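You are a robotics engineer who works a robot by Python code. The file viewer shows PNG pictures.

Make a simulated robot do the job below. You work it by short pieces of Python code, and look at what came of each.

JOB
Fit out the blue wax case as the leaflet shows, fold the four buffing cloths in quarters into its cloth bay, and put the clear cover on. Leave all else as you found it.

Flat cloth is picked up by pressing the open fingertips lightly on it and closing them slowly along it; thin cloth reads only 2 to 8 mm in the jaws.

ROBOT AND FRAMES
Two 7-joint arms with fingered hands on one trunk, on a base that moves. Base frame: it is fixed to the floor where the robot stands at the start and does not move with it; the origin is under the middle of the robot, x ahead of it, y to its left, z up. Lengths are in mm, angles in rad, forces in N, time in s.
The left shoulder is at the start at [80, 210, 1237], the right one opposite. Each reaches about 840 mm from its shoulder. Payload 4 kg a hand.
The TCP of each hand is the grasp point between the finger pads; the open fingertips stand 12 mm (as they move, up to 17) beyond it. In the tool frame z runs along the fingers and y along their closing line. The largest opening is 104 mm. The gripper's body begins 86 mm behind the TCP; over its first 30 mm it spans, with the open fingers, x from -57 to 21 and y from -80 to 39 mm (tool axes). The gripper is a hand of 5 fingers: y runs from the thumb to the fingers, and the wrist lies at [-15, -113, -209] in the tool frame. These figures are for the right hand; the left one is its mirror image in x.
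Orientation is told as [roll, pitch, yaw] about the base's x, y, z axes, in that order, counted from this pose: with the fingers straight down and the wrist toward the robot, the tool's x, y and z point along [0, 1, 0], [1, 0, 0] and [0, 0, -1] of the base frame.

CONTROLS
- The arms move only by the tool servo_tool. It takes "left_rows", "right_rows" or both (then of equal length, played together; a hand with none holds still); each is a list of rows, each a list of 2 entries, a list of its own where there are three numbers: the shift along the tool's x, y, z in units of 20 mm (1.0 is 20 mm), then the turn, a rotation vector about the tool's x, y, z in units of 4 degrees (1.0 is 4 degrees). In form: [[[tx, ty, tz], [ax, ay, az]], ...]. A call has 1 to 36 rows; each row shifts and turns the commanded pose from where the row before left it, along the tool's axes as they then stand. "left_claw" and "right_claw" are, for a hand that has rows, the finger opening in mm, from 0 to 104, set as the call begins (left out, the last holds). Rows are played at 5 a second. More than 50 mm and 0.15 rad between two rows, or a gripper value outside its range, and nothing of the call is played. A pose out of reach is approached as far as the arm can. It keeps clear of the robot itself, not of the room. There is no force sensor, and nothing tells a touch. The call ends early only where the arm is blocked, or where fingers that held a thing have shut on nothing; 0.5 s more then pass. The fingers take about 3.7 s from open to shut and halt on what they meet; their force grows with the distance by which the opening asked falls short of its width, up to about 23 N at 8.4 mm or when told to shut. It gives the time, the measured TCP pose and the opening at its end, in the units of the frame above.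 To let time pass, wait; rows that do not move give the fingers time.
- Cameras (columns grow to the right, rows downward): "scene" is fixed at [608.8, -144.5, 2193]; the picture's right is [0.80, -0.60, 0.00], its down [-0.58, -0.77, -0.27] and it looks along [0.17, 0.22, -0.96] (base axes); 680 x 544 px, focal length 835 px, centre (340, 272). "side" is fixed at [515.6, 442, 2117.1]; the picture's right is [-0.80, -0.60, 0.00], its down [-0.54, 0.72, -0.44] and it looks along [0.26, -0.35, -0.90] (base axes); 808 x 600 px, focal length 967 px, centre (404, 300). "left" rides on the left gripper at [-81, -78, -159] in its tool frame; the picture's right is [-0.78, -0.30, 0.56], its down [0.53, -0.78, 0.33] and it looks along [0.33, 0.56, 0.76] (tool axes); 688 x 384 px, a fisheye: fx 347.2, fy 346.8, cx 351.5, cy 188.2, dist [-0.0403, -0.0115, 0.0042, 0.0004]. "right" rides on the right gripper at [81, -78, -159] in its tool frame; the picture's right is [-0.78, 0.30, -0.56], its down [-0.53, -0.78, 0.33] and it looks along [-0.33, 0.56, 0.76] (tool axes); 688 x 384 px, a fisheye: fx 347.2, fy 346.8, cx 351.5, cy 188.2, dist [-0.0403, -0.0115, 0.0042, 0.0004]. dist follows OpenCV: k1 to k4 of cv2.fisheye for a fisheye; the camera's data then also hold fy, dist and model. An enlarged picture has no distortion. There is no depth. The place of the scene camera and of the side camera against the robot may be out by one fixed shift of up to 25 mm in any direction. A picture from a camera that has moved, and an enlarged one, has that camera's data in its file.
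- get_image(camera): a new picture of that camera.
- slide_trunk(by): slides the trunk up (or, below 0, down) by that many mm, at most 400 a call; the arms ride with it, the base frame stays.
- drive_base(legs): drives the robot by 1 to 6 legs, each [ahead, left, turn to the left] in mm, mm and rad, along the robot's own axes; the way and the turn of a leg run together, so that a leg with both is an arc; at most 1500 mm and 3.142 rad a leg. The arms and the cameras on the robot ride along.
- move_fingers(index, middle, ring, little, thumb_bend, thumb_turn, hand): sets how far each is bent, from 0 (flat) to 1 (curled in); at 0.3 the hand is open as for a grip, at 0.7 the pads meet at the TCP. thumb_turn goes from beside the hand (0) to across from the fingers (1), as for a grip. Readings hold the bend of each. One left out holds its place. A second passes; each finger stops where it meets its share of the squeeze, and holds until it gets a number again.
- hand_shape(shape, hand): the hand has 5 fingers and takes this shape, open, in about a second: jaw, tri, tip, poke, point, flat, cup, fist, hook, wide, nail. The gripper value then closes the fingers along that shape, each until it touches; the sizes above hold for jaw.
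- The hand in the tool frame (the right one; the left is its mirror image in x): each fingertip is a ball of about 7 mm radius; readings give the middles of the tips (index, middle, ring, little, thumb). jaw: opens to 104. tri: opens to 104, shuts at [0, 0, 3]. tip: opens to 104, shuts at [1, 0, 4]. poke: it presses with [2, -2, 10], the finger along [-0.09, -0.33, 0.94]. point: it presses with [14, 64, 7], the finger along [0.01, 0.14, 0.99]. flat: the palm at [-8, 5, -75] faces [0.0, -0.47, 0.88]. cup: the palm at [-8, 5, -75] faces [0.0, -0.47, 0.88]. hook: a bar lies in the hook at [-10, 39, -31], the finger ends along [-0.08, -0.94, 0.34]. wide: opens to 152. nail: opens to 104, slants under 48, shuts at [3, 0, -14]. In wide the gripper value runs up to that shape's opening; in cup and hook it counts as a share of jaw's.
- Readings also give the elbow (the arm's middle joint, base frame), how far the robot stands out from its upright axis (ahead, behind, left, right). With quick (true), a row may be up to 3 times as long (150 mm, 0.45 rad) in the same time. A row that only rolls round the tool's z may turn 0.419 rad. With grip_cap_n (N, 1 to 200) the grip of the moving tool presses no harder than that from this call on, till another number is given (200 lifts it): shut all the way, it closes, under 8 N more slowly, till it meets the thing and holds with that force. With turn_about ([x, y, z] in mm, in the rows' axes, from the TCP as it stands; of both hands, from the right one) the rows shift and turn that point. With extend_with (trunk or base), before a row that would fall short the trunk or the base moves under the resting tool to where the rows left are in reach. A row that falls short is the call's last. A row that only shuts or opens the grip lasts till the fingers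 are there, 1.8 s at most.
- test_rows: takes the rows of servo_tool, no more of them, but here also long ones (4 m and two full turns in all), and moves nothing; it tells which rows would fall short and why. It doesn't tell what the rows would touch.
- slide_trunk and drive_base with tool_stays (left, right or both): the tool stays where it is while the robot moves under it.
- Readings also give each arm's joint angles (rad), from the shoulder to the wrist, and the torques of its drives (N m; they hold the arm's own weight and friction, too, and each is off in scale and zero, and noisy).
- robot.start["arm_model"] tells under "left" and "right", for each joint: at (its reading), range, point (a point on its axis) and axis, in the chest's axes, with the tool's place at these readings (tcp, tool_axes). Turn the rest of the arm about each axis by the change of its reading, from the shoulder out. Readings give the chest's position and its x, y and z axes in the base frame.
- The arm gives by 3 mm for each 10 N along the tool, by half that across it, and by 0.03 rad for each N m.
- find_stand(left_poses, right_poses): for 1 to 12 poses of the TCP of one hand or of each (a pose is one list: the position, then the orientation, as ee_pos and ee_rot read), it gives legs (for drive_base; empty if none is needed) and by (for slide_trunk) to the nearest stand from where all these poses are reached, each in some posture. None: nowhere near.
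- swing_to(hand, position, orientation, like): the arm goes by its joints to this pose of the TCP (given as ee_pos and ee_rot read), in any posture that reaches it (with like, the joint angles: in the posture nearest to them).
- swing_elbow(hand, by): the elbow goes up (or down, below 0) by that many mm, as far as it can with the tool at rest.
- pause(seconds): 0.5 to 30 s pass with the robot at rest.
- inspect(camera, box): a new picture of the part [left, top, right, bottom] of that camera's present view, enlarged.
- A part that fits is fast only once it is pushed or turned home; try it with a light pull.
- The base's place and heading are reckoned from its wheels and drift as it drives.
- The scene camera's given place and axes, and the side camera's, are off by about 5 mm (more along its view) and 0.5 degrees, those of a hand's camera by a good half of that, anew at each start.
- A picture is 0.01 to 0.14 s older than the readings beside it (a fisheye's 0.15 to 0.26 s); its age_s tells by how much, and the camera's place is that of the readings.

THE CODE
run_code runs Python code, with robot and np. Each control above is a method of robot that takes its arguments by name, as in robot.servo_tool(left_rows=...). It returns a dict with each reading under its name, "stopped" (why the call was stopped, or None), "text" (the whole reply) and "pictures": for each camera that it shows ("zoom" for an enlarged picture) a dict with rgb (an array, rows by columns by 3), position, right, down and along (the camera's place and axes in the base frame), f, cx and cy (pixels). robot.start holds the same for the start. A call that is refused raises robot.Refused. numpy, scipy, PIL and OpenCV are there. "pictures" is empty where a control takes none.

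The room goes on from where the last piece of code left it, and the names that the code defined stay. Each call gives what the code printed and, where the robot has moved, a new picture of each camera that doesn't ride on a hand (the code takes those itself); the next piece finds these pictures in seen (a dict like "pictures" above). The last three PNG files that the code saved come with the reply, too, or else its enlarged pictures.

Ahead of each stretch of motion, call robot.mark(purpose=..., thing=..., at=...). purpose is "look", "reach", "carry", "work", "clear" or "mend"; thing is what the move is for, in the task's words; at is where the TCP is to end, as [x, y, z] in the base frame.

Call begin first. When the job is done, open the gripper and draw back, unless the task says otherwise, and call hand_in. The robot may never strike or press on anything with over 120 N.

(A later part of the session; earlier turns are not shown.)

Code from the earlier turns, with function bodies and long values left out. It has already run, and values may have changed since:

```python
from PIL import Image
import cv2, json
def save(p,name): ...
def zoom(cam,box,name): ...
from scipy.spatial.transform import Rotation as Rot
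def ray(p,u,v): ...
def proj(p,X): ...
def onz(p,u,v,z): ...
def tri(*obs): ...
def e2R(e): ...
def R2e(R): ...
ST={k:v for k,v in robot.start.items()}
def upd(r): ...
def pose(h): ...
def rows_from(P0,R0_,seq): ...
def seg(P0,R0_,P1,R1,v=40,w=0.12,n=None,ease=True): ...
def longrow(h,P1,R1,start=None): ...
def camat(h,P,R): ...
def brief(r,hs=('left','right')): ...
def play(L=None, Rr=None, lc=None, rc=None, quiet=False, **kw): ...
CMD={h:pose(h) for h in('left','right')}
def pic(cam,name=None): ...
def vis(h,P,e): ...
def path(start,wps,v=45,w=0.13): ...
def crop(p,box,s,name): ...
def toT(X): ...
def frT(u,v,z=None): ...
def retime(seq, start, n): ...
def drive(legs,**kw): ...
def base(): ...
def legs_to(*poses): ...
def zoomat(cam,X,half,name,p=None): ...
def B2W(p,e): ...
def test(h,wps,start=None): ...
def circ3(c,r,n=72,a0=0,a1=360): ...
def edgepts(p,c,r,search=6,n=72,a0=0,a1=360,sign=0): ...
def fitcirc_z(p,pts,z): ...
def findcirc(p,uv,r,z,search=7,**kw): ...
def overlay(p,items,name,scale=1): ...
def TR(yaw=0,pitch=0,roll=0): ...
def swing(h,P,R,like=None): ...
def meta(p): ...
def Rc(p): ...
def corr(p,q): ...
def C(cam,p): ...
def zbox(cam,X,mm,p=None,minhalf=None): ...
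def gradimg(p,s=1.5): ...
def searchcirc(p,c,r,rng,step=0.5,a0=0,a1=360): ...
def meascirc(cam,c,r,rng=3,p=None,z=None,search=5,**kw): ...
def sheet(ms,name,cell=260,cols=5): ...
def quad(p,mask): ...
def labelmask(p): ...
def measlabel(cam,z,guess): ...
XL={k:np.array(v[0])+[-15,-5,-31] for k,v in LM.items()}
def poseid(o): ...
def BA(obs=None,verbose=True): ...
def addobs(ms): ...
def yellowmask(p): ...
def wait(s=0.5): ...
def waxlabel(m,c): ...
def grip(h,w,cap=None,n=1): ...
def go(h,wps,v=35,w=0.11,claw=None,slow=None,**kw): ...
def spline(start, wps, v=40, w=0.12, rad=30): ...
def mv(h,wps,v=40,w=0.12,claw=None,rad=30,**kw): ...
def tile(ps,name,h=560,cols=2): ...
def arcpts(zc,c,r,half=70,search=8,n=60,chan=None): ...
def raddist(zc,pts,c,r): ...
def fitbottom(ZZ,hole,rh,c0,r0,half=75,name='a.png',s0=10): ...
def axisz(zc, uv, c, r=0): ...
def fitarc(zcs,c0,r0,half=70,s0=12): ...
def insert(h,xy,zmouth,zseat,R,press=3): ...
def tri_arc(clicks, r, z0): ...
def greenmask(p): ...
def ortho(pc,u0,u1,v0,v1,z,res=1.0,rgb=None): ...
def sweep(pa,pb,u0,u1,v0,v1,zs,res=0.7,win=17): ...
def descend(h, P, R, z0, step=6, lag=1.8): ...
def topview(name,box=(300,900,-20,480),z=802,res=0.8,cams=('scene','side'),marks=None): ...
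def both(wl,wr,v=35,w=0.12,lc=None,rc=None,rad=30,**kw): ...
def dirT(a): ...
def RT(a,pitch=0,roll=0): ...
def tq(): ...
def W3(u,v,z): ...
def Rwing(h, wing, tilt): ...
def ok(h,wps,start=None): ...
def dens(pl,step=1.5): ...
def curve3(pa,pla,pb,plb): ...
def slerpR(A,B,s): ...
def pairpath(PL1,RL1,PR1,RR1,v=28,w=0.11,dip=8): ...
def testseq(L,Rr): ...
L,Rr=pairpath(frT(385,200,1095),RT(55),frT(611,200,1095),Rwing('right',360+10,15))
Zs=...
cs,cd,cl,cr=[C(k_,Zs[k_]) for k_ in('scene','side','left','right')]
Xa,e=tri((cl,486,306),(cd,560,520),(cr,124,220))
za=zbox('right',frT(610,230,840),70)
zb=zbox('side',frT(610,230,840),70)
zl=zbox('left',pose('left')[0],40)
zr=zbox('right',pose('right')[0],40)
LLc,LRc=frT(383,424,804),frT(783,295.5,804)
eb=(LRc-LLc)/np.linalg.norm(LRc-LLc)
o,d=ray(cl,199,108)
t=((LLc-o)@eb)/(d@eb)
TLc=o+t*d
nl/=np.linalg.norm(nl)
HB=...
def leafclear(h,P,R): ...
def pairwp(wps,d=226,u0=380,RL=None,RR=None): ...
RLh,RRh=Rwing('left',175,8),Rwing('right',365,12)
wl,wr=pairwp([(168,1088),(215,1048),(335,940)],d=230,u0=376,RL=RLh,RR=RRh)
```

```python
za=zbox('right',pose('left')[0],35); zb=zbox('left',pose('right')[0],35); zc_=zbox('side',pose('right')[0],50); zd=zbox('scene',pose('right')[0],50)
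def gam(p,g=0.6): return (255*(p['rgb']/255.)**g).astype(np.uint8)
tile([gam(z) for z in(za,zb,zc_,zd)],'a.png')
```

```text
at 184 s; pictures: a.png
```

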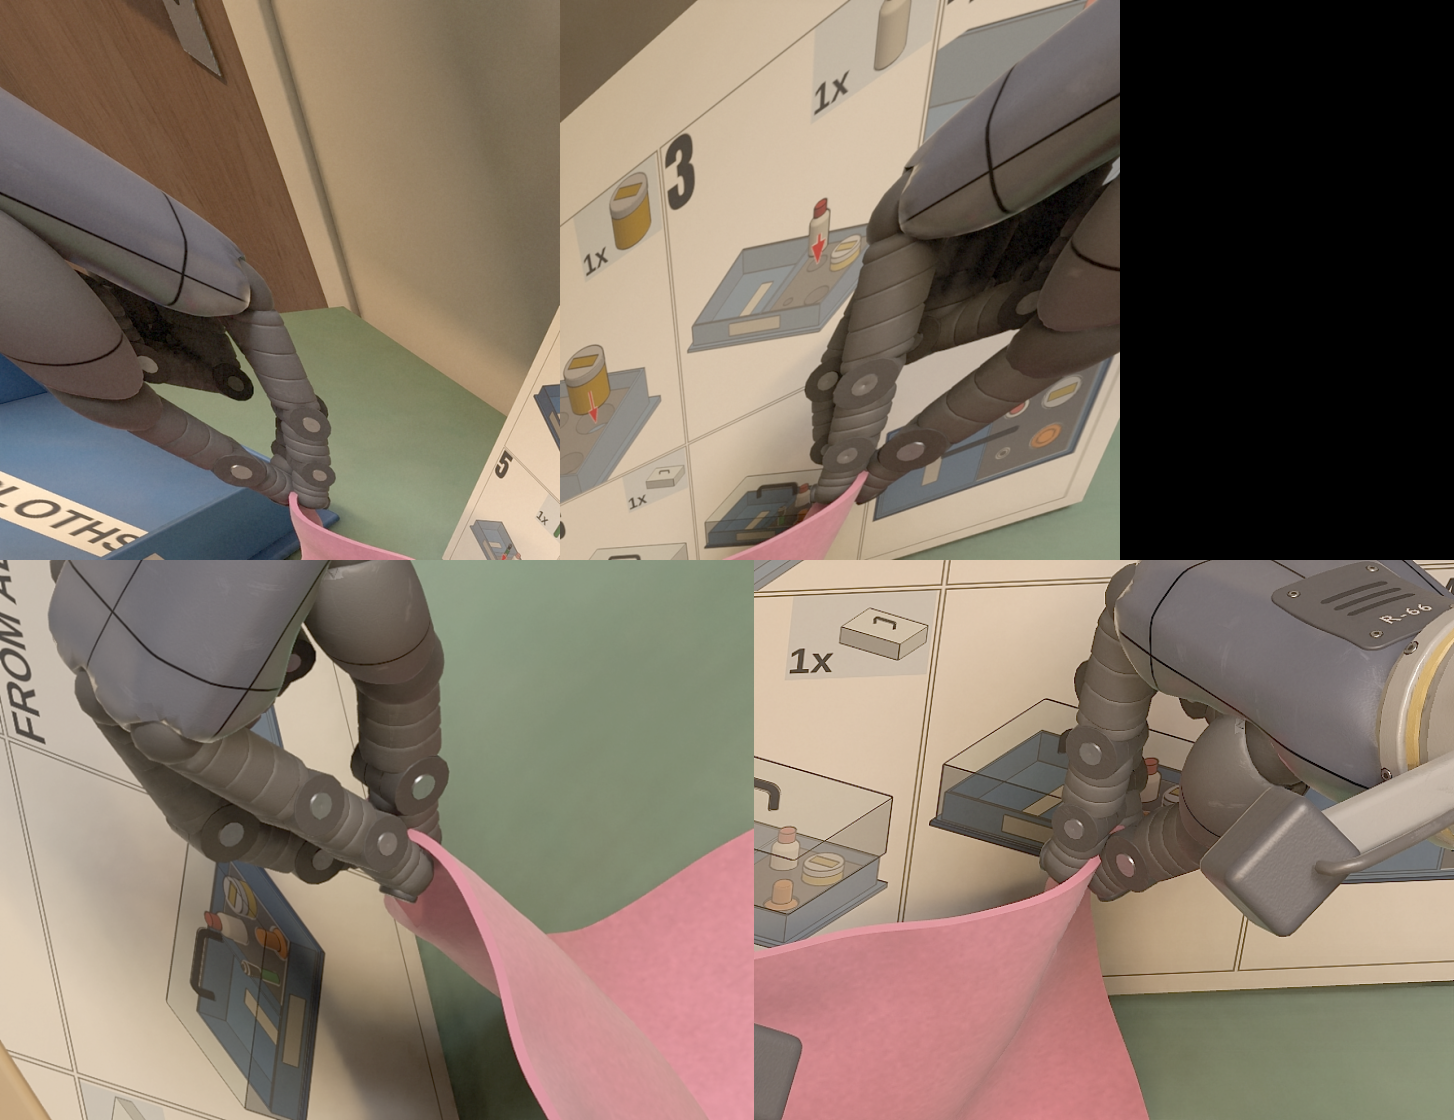

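```python
RLf=Rot.from_rotvec(W3(0.25,0,0)).as_matrix()@Rwing('left',178,8); RRf=Rot.from_rotvec(W3(0.25,0,0)).as_matrix()@Rwing('right',364,10)
print(RLf[:,2]@W3(0,1,0))
wl=[(frT(374,285,935),RLh),(frT(372,215,893),slerpR(RLh,RLf,.6)),(frT(372,176,845),RLf),(frT(372,166,823),RLf)]
wr=[(frT(616,300,932),RRh),(frT(621,235,890),slerpR(RRh,RRf,.6)),(frT(622,198,843),RRf),(frT(622,188,823),RRf)]
if test('left',wl) and test('right',wr):
    both(wl,wr,v=18,rad=24); wait(0.7)
    Zs=[zbox('left',frT(400,200,810),90),zbox('right',frT(600,220,810),90)]; tile(Zs,'b.png')
    TVW=topview('a.png',box=(330,730,80,430),res=0.55,z=808)
```

```text
0.24029016433246606
left every row is in reach
right every row is in reach
t 187.1 stopped: None
  left [936.6  70.6 822.1] [-0.133, -0.253, 1.243] grip 0.0
  right [1181.4   20.3  822.8] [0.155, -0.241, 1.354] grip 0.0
at 188 s; pictures: scene, side, b.png, a.png
```

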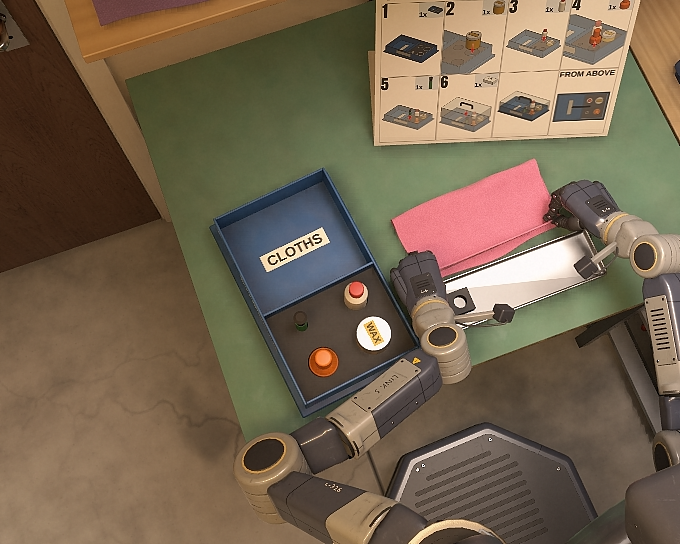

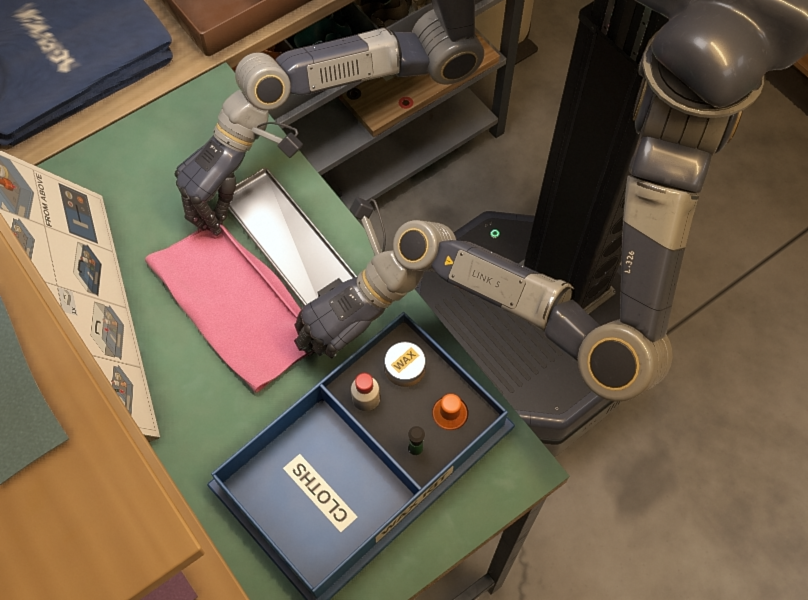

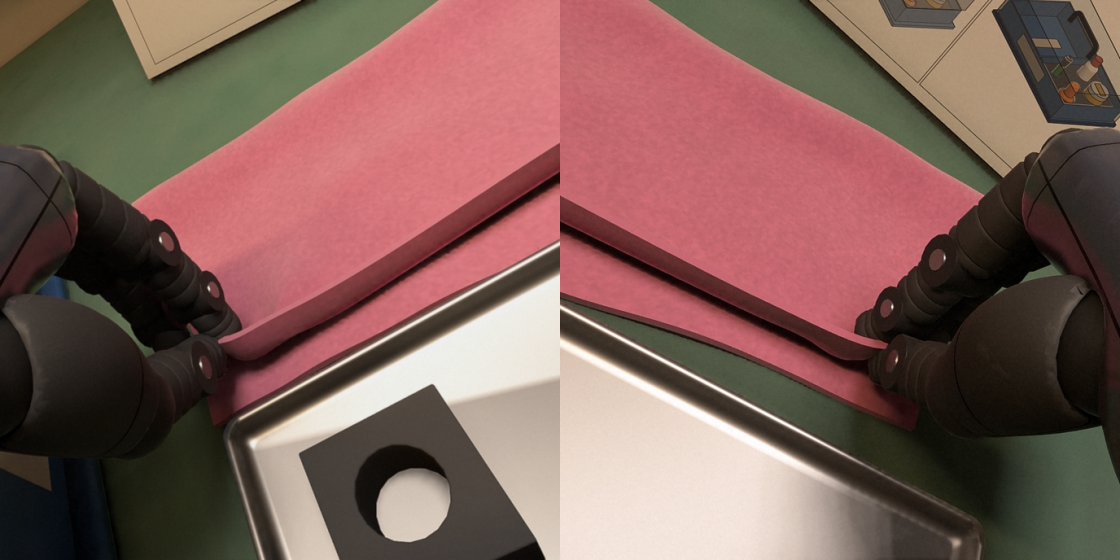

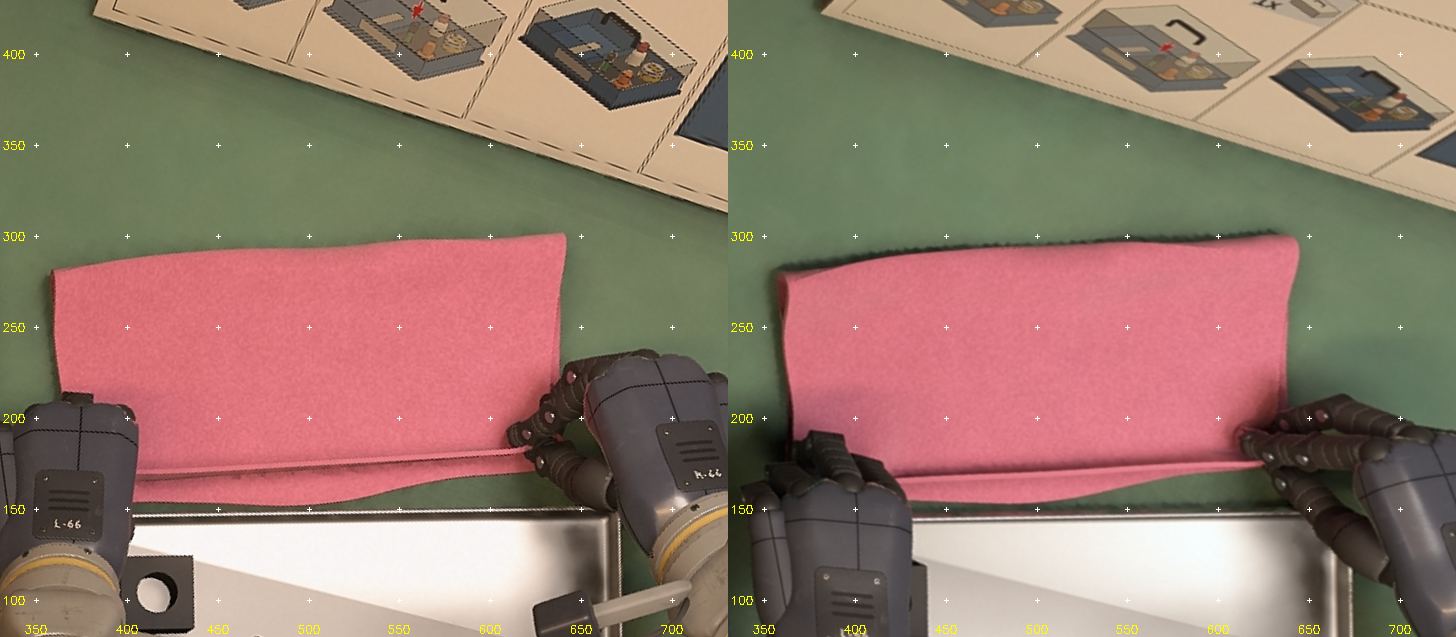

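```python
robot.mark(purpose='clear',thing='buffing cloth',at=frT(700,170,930).tolist())
PL,PR=CMD['left'][0],CMD['right'][0]
play([(PL+[0,0,2],RLf),(PL+[0,0,5],RLf),(PL+[0,0,7],RLf),(PL+W3(-2,-2,10),RLf)],[(PR+[0,0,1],RRf),(PR+[0,0,3],RRf),(PR+[0,0,4],RRf),(PR+W3(3,-2,7),RRf)],lc=26,rc=26)
wl=[(PL+W3(-8,-10,60),RLf),(frT(300,215,950),RT(45))]
wr=[(PR+W3(20,-10,50),RRf),(frT(700,215,920),RT(150))]
if test('left',wl) and test('right',wr):
    both(wl,wr,v=30,lc=40,rc=40); wait(0.5)
    TVW=topview('a.png',box=(330,730,80,430),res=0.55,z=808)
    Zs=[zbox('left',frT(400,220,810),90),zbox('right',frT(600,230,810),90)]; tile(Zs,'b.png')
```

```text
t 189.0 stopped: None
  left [933.6  69.2 831.9] [-0.133, -0.251, 1.245] grip 28.8
  right [1184.7   17.3  830.6] [0.152, -0.248, 1.354] grip 25.7
left every row is in reach
right every row is in reach
t 191.8 stopped: None
  left [882.2 138.1 948.8] [-0.002, 0.004, 0.499] grip 39.2
  right [1264.5   23.8  920.7] [-0.002, 0.002, 2.328] grip 37.6
at 192 s; pictures: scene, side, a.png, b.png
```

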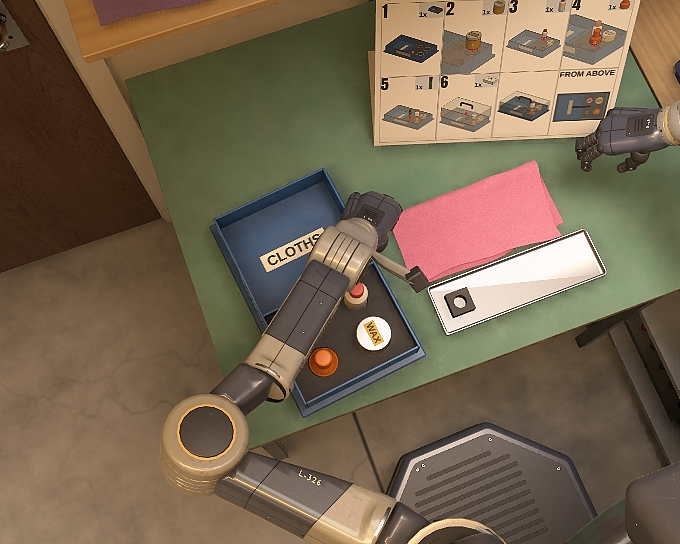

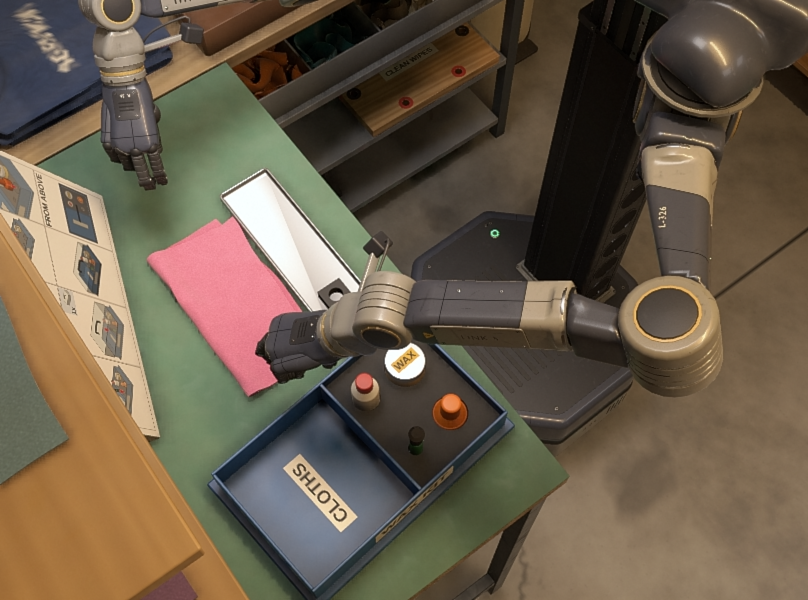

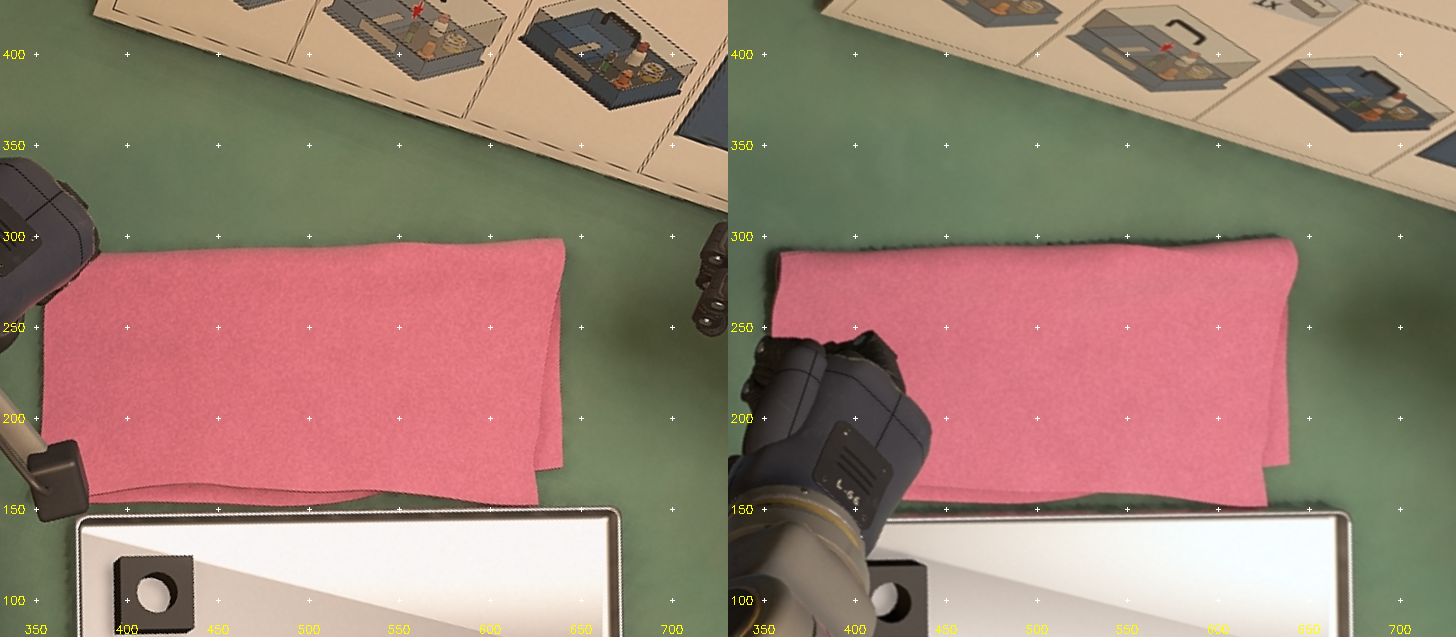

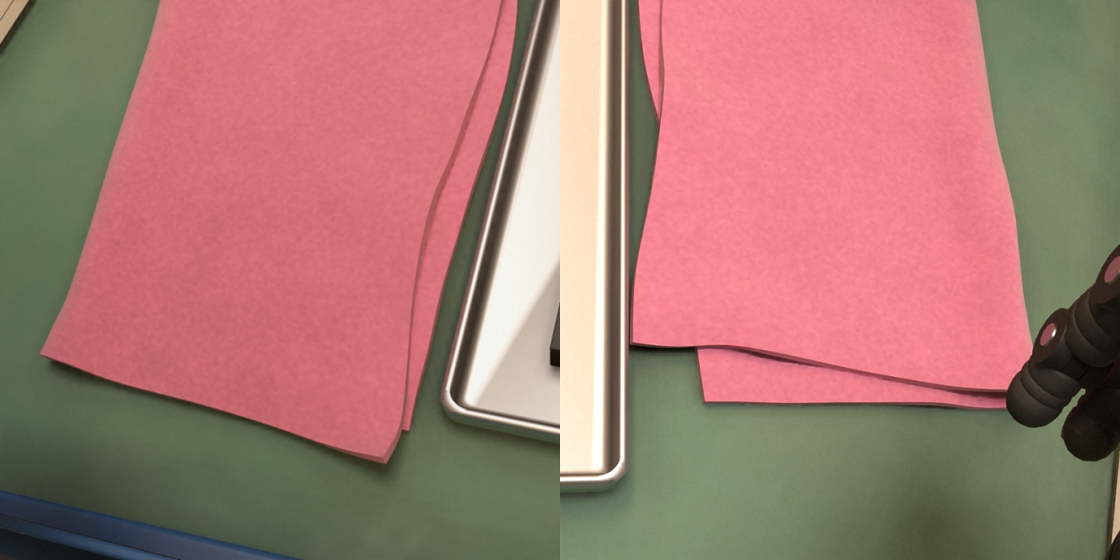

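```python
pE=np.array([404,224.]); aE=2
wl=[(frT(*pE,890),RT(aE)),(frT(*pE,824),RT(aE))]
if test('left',wl):
    robot.mark(purpose='reach',thing='buffing cloth',at=frT(*pE,815).tolist())
    s=spline(CMD['left'],wl,30,0.12,30)+[(frT(*pE,818),RT(aE)),(frT(*pE,814.5),RT(aE))]
    play(s,None,lc=50); print(tq()['left'])
    robot.mark(purpose='work',thing='buffing cloth',at=frT(*pE,815).tolist())
    za=zbox('left',frT(*pE,810),70)
    r=play([CMD['left']]*9,None,lc=0,grip_cap_n=10); print(ST['left_fingertips'],tq()['left'])
    wait(); print(ST['left_grip_width'])
    zb=zbox('left',frT(*pE,810),90); zc_=zbox('right',frT(*pE,810),90); tile([za,zb,zc_],'b.png',cols=3,h=500)
```

```text
left every row is in reach
t 195.0 stopped: None
  left [984.7 117.  815.6] [0.0, 0.002, -0.255] grip 48.2
[12.9   2.94  1.78  0.2 ]
t 199.3 stopped: None
  left [986.7 116.2 815.8] [0.0, -0.002, -0.253] grip 0.0
[[-9.5, 2.5, 3.9], [8.3, 7.0, 4.2], [25.0, -5.0, -66.9], [37.4, -4.5, -70.4], [3.7, -13.2, 3.6]] [13.07  1.89  1.12 -0.09]
0.0
at 200 s; pictures: scene, side, b.png
```

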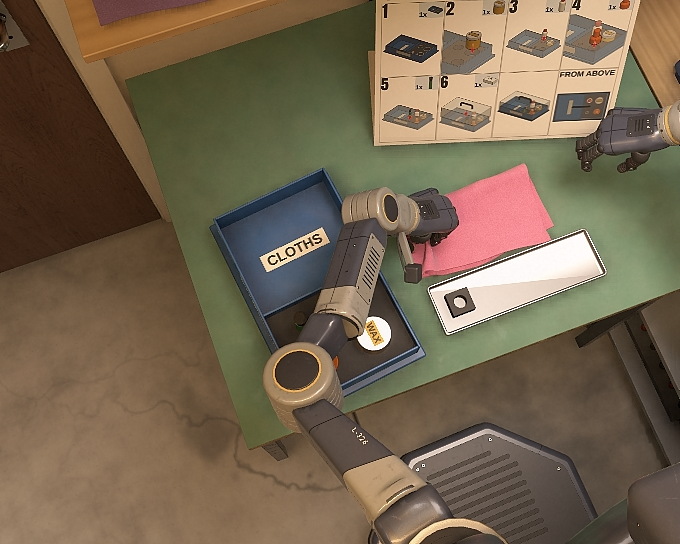

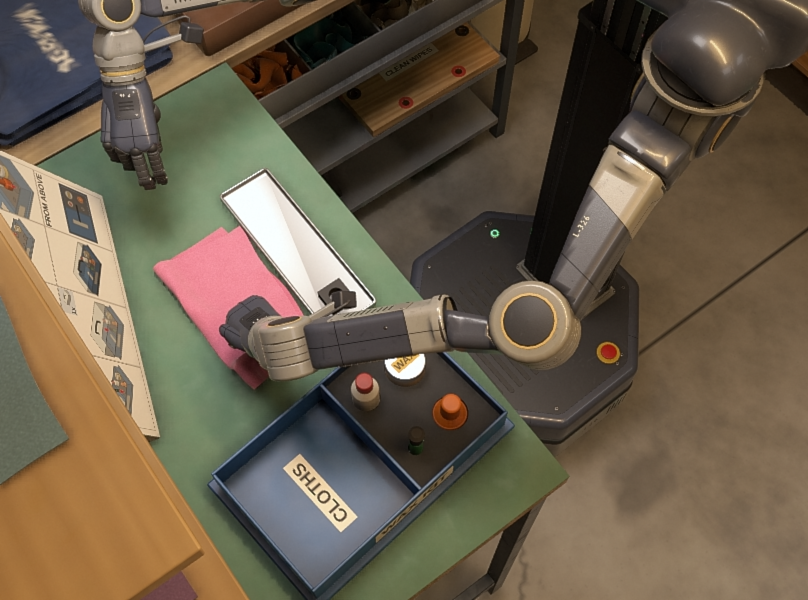

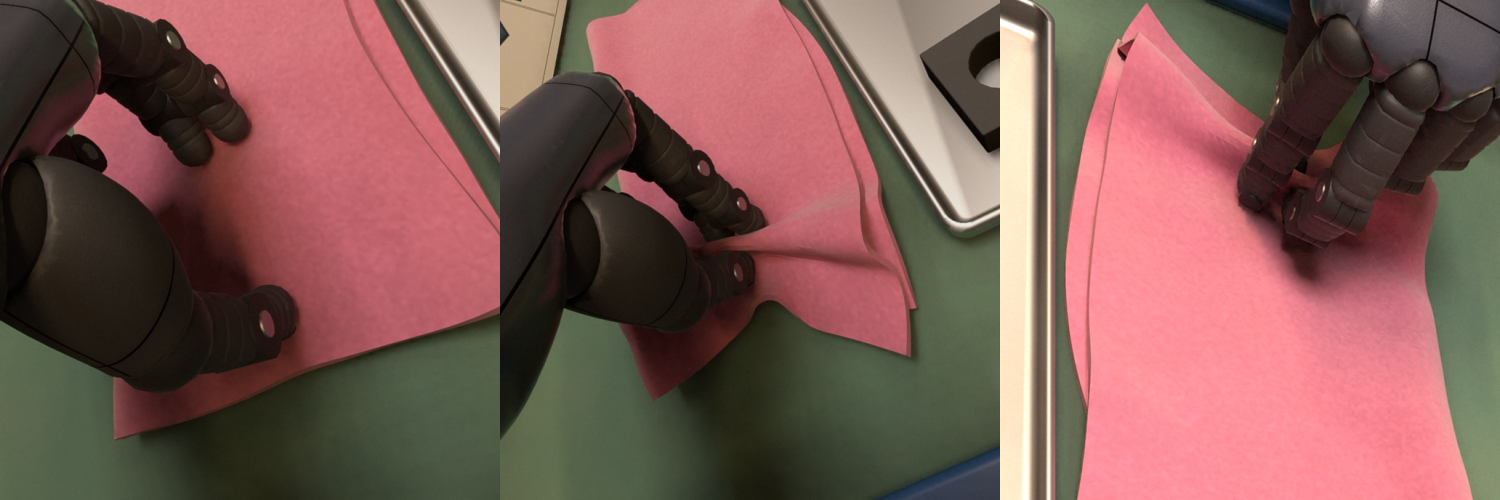

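```python
robot.mark(purpose='carry',thing='buffing cloth',at=frT(180,230,1100).tolist())
mv('left',[(frT(425,224,900),RT(aE))],v=16,claw=0,grip_cap_n=18); wait()
zb=zbox('left',frT(420,224,860),110); zc_=zbox('right',frT(420,224,860),110); zd=zbox('side',frT(420,224,860),110); tile([zb,zc_,zd],'b.png',cols=3,h=480)
print(ST['left_fingertips'])
```

```text
t 201.6 stopped: None
  left [1005.1  111.3  899. ] [0.0, 0.003, -0.255] grip 0.0
[[-11.2, 2.6, 4.2], [12.7, 6.8, 5.1], [24.4, -4.4, -65.9], [37.4, -4.5, -70.4], [6.4, -11.3, 3.6]]
at 202 s; pictures: scene, side, b.png
```

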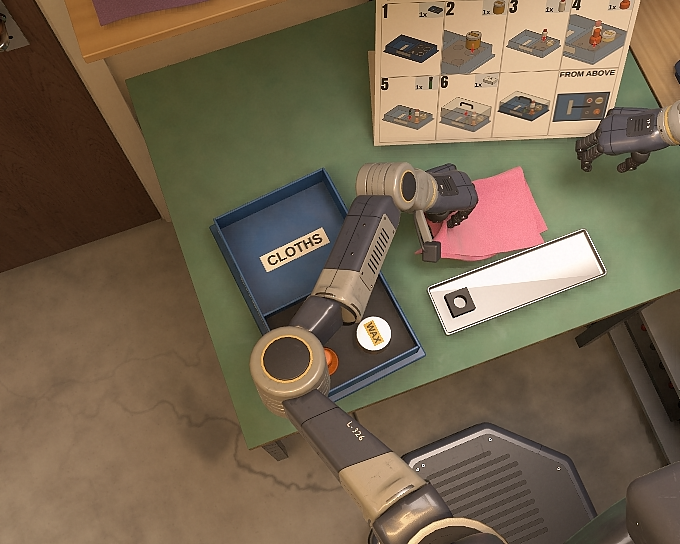

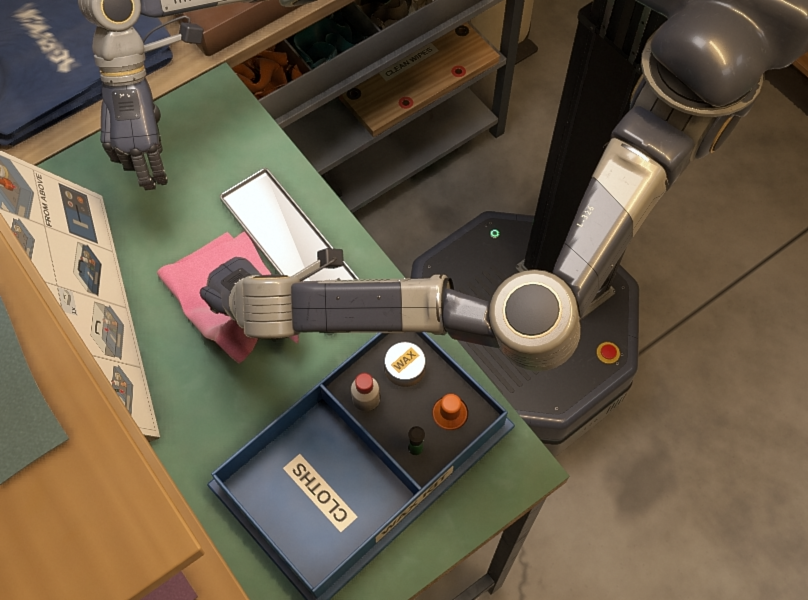

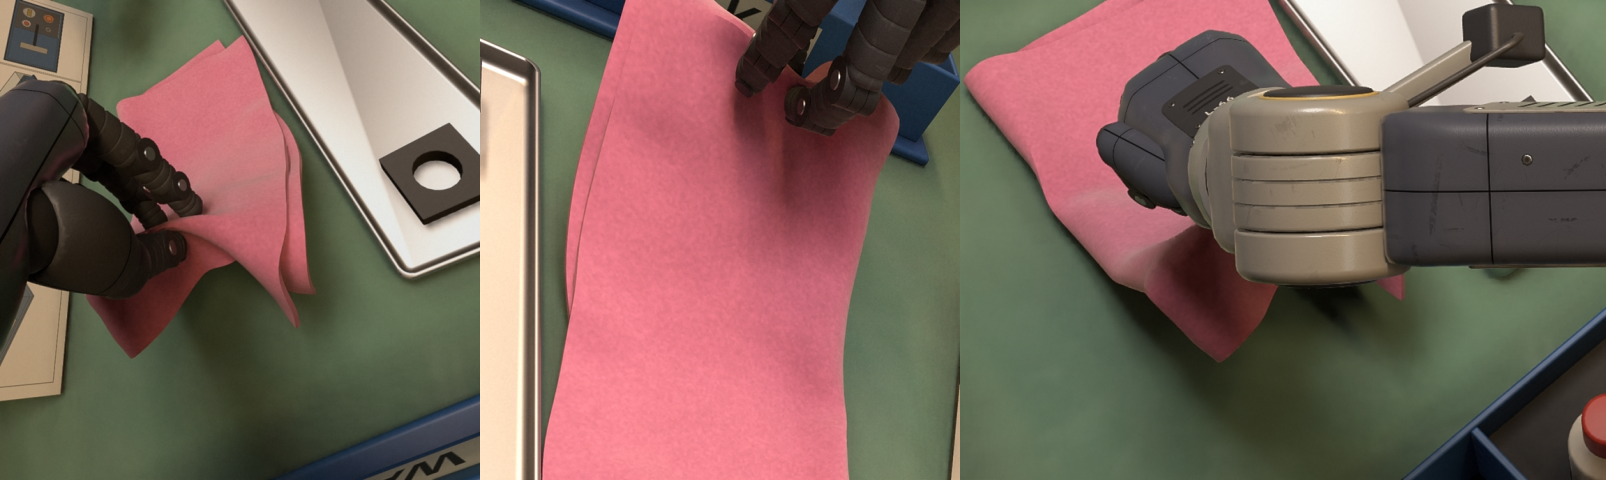

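```python
def gridimg(pc,box,z,res):
    u0,u1,v0,v1=box; im=ortho(pc,u0,u1,v0,v1,z,res).copy()
    for u in range(int(np.ceil(u0/50)*50),int(u1),50):
        for v in range(int(np.ceil(v0/50)*50),int(v1),50): cv2.drawMarker(im,(int((u-u0)/res),int((v1-v)/res)),(255,255,255),cv2.MARKER_CROSS,5,1)
        cv2.putText(im,str(u),(int((u-u0)/res)-12,im.shape[0]-4),cv2.FONT_HERSHEY_SIMPLEX,0.38,(255,255,0),1)
    for v in range(int(np.ceil(v0/50)*50),int(v1),50): cv2.putText(im,str(v),(2,int((v1-v)/res)+4),cv2.FONT_HERSHEY_SIMPLEX,0.38,(255,255,0),1)
    return im
zs_=zoom('scene',[195,160,395,330],'c.png'); zd_=zoom('side',[195,375,440,600],'c.png')
Image.fromarray(np.hstack([gridimg(C('scene',zs_),(40,340,150,420),861,0.42),gridimg(C('side',zd_),(40,340,150,420),861,0.42)])).save('c.png')
print(toT(np.mean([XL[k_] for k_ in('lCT','lCB','lST','lSB')],0)),np.degrees(np.arctan2(*(toT(XL['lST'])-toT(XL['lCT']))[[1,0]])))
for k_ in('h_wax','h_bottle','h_orange','h_brush'): print(k_,toT(XL[k_]))
```

```text
[183.23 286.7  809.56] 6.804712783854522
h_wax [252.78  92.57 838.99]
h_bottle [248.46 162.54 838.98]
h_orange [161.45  81.67 838.98]
h_brush [149.14 150.67 839.01]
at 202 s; pictures: c.png
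```

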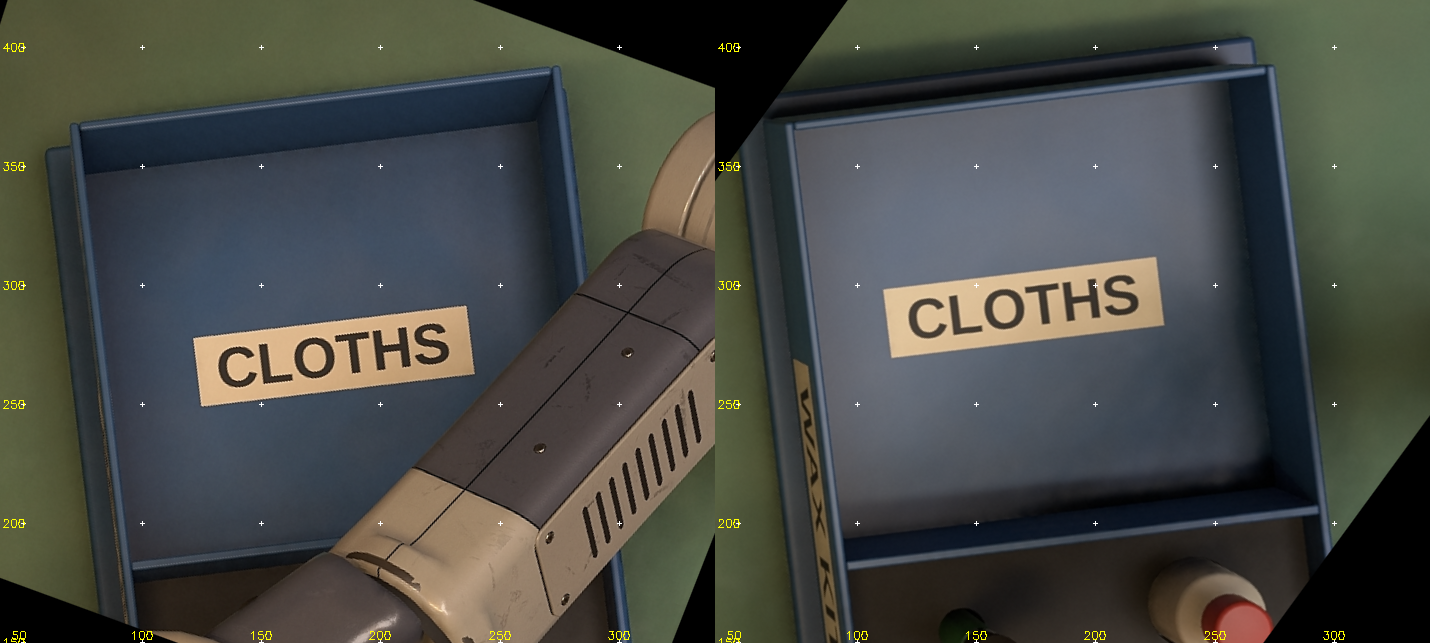

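```python
BC=np.array([183.3,286.7]); BA_=6.8
def frB(p,q,z): return frT(*(BC+p*dirT(BA_)+q*dirT(BA_+90)),z)
def toB(X): t=toT(X); d=t[:2]-BC; return np.r_[d@dirT(BA_),d@dirT(BA_+90),t[2]]
RB=RT(BA_+90)
wl=[(frT(470,230,1010),RT(10)),(frT(440,245,1125),RT(35)),(frB(20,-45,1130),RB),(frB(0,-55,1075),RB)]
if test('left',wl):
    mv('left',wl,v=28,w=0.1,claw=0,grip_cap_n=15); wait(1.5)
    c=frB(0,-40,920)
    Zs={cam:zbox(cam,c,170) for cam in('scene','side')}; Zs['left']=pic('left'); Zs['right']=zbox('right',c,150)
    tile([Zs['scene'],Zs['side']],'a.png',h=600); tile([Zs['left'],Zs['right']],'b.png',h=480)
```

```text
left every row is in reach
t 207.9 stopped: None
  left [ 781.6  185.3 1073.3] [-0.002, -0.002, 1.401] grip 0.0
Traceback (most recent call last):
  File "code98", line 11, in <module>
    tile([Zs['scene'],Zs['side']],'a.png',h=600); tile([Zs['left'],Zs['right']],'b.png',h=480)
                                                  ~~~~^^^^^^^^^^^^^^^^^^^^^^^^^^^^^^^^^^^^^^^^
  File "code45", line 36, in tile
    ims=[cv2.resize(p['rgb'] if isinstance(p,dict) else p,(int(h*(p['rgb'] if isinstance(p,dict) else p).shape[1]/(p['rgb'] if isinstance(p,dict) else p).shape[0]),h),interpolation=cv2.INTER_AREA) for p in ps]
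                                                                 ^^^^^^^^^^^^^^^^^^^^^^^^^^^^^^^^^^^^^^^^^^^^^
AttributeError: 'NoneType' object has no attribute 'shape'
at 209 s; pictures: scene, side, a.png
```

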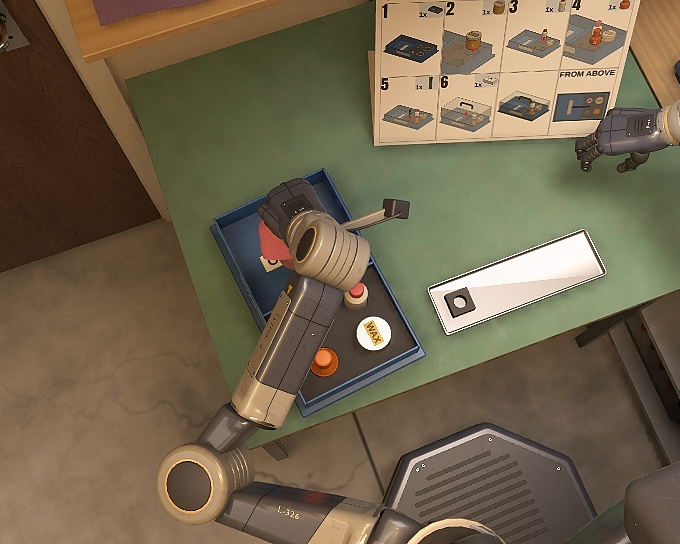

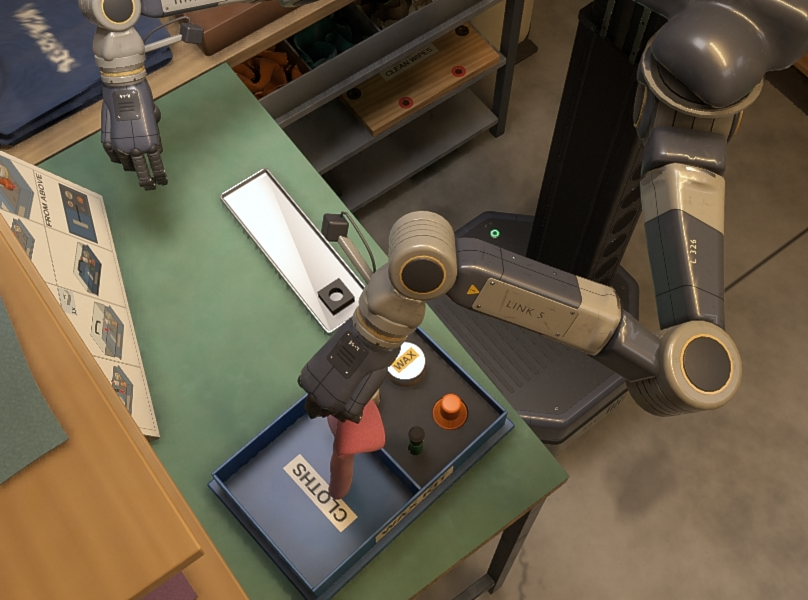

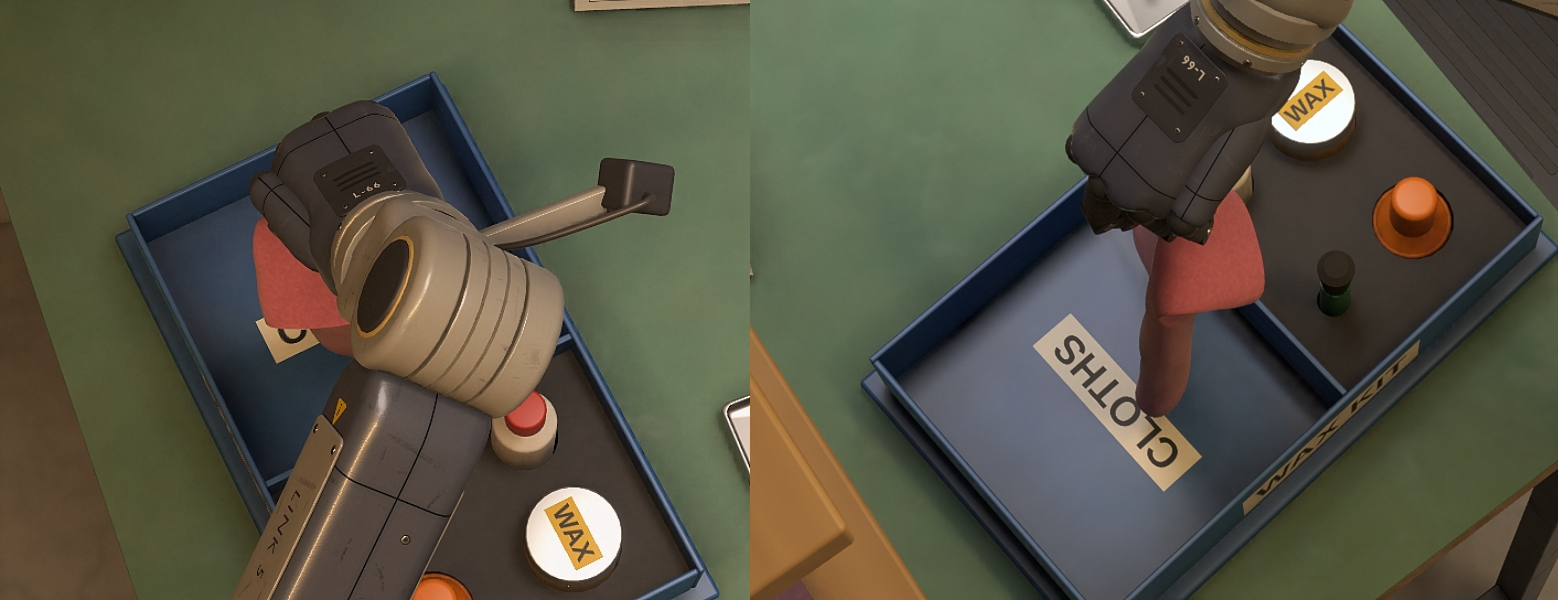

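```python
pr=pic('right'); print(proj(C('right',pr),frB(0,-55,900)))
zr=zoom('right',[250,0,450,150],'a.png')
zl=zbox('left',frB(0,-50,930),150); save(zl,'b.png'); save(Zs['left'],'c.png')
```

```text
[305.13 -97.43]
at 209 s; pictures: a.png, b.png, c.png
```

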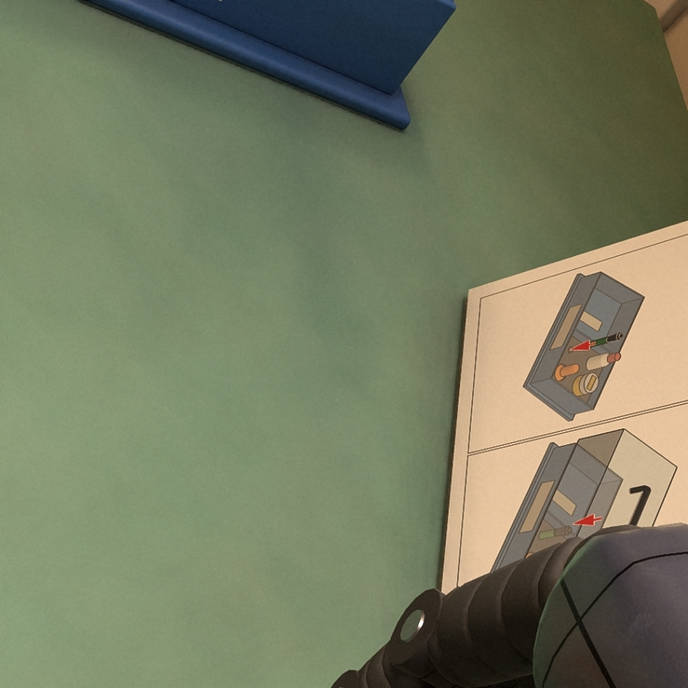

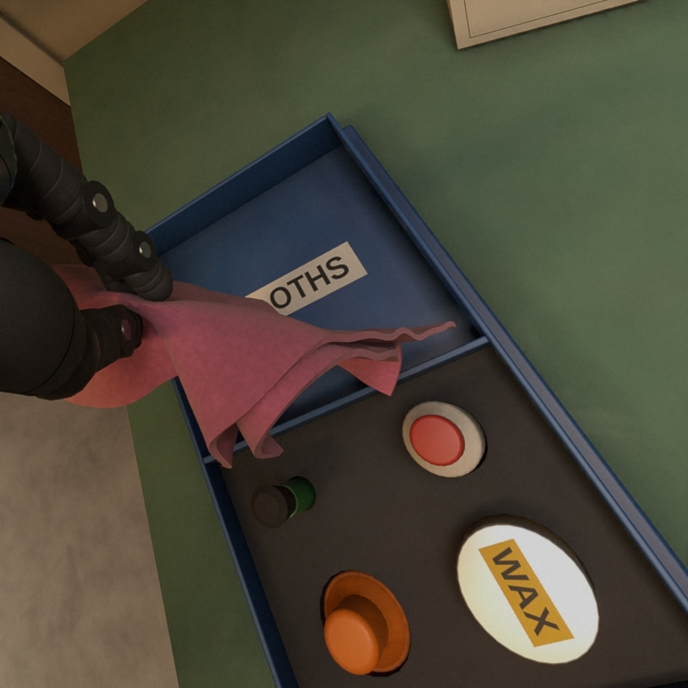

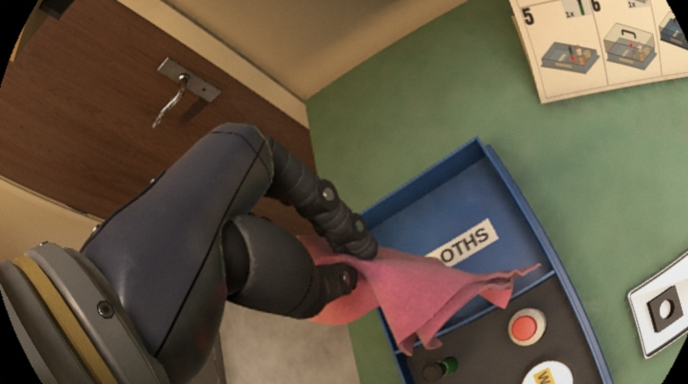

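```python
cs,cd=C('scene',Zs['scene']),C('side',Zs['side']); cl=C('left',zl)
X,e=tri((cs,328/1.103,347/1.103),(cd,402,416)); print('fold end',toB(X),e)
for uv in[(455,324),(392,395)]:
    print([toB(onz(cl,*uv,z_)).round().tolist() for z_ in(830,850,870,890)])
zr=zoom('right',[0,30,200,300],'a.png'); print(zr['f'],proj(C('right',zr),frB(0,-55,900)))
zr2=zoom('right',[200,0,420,20],'b.png'); print(zr2['f'],proj(C('right',zr2),frB(0,-55,900)))
```

```text
fold end [-21.93 -13.03 793.16] [4.43 4.43]
[[90.0, -75.0, 830.0], [90.0, -78.0, 850.0], [90.0, -81.0, 870.0], [89.0, -83.0, 890.0]]
[[33.0, -98.0, 830.0], [35.0, -100.0, 850.0], [38.0, -102.0, 870.0], [40.0, -103.0, 890.0]]
160.4 [313.82 158.38]
895.3 [ 316.79 -150.12]
at 209 s; pictures: a.png, b.png
```

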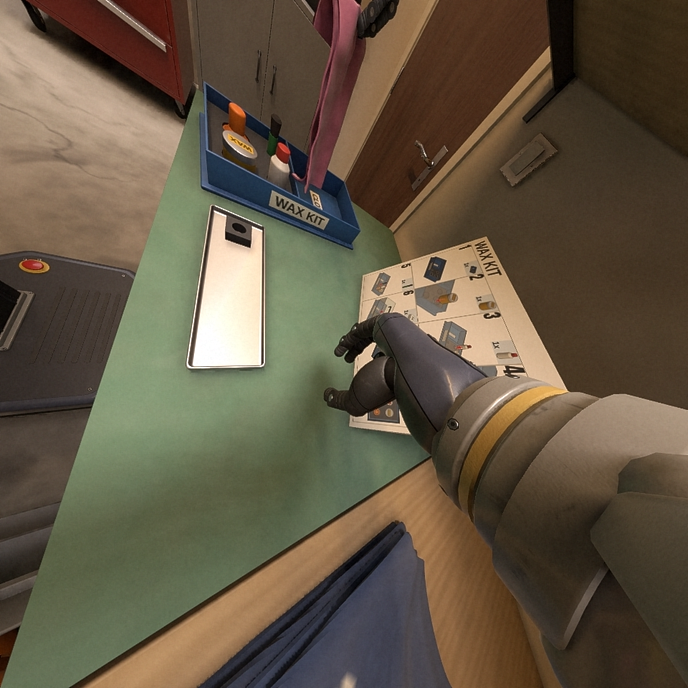

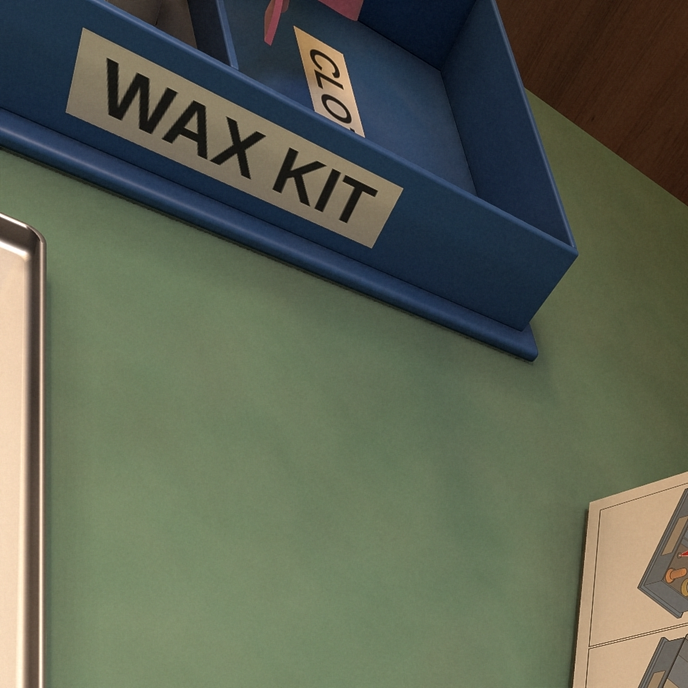

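```python
cr=C('right',zr2)
X,e=tri((cr,270,44),(cl,455,324)); print('corner a',toB(X),e)
X,e=tri((cr,356,21),(cd,402,416)); print('fold end',toB(X),e)
X,e=tri((C('right',zr),294,178),(cl,392,395)); print('corner b',toB(X),e)
```

```text
corner a [ 89.56 -80.54 870.07] [0.11 0.11]
fold end [-28.24  -3.17 841.7 ] [2.61 2.61]
corner b [ 37.21 -98.34 860.83] [2.71 2.71]
at 209 s; pictures: none, as the robot has not moved
```

```python
RB2=RT(BA_+90+37)
wl=[(frB(-9,-63,1062),RB2),(frB(-9,-66,1046),RB2)]
if test('left',wl):
    mv('left',wl,v=12,w=0.09,rad=10); wait(1.2)
    c=frB(0,-40,860)
    Zs={cam:zbox(cam,c,130) for cam in('scene','side','left')}
    tile([Zs['scene'],Zs['side']],'a.png',h=600); save(Zs['left'],'b.png')
```

```text
left every row is in reach
t 211.7 stopped: None
  left [ 770.6  176.7 1044.5] [-0.002, -0.002, 2.044] grip 0.0
at 213 s; pictures: scene, side, a.png, b.png
```

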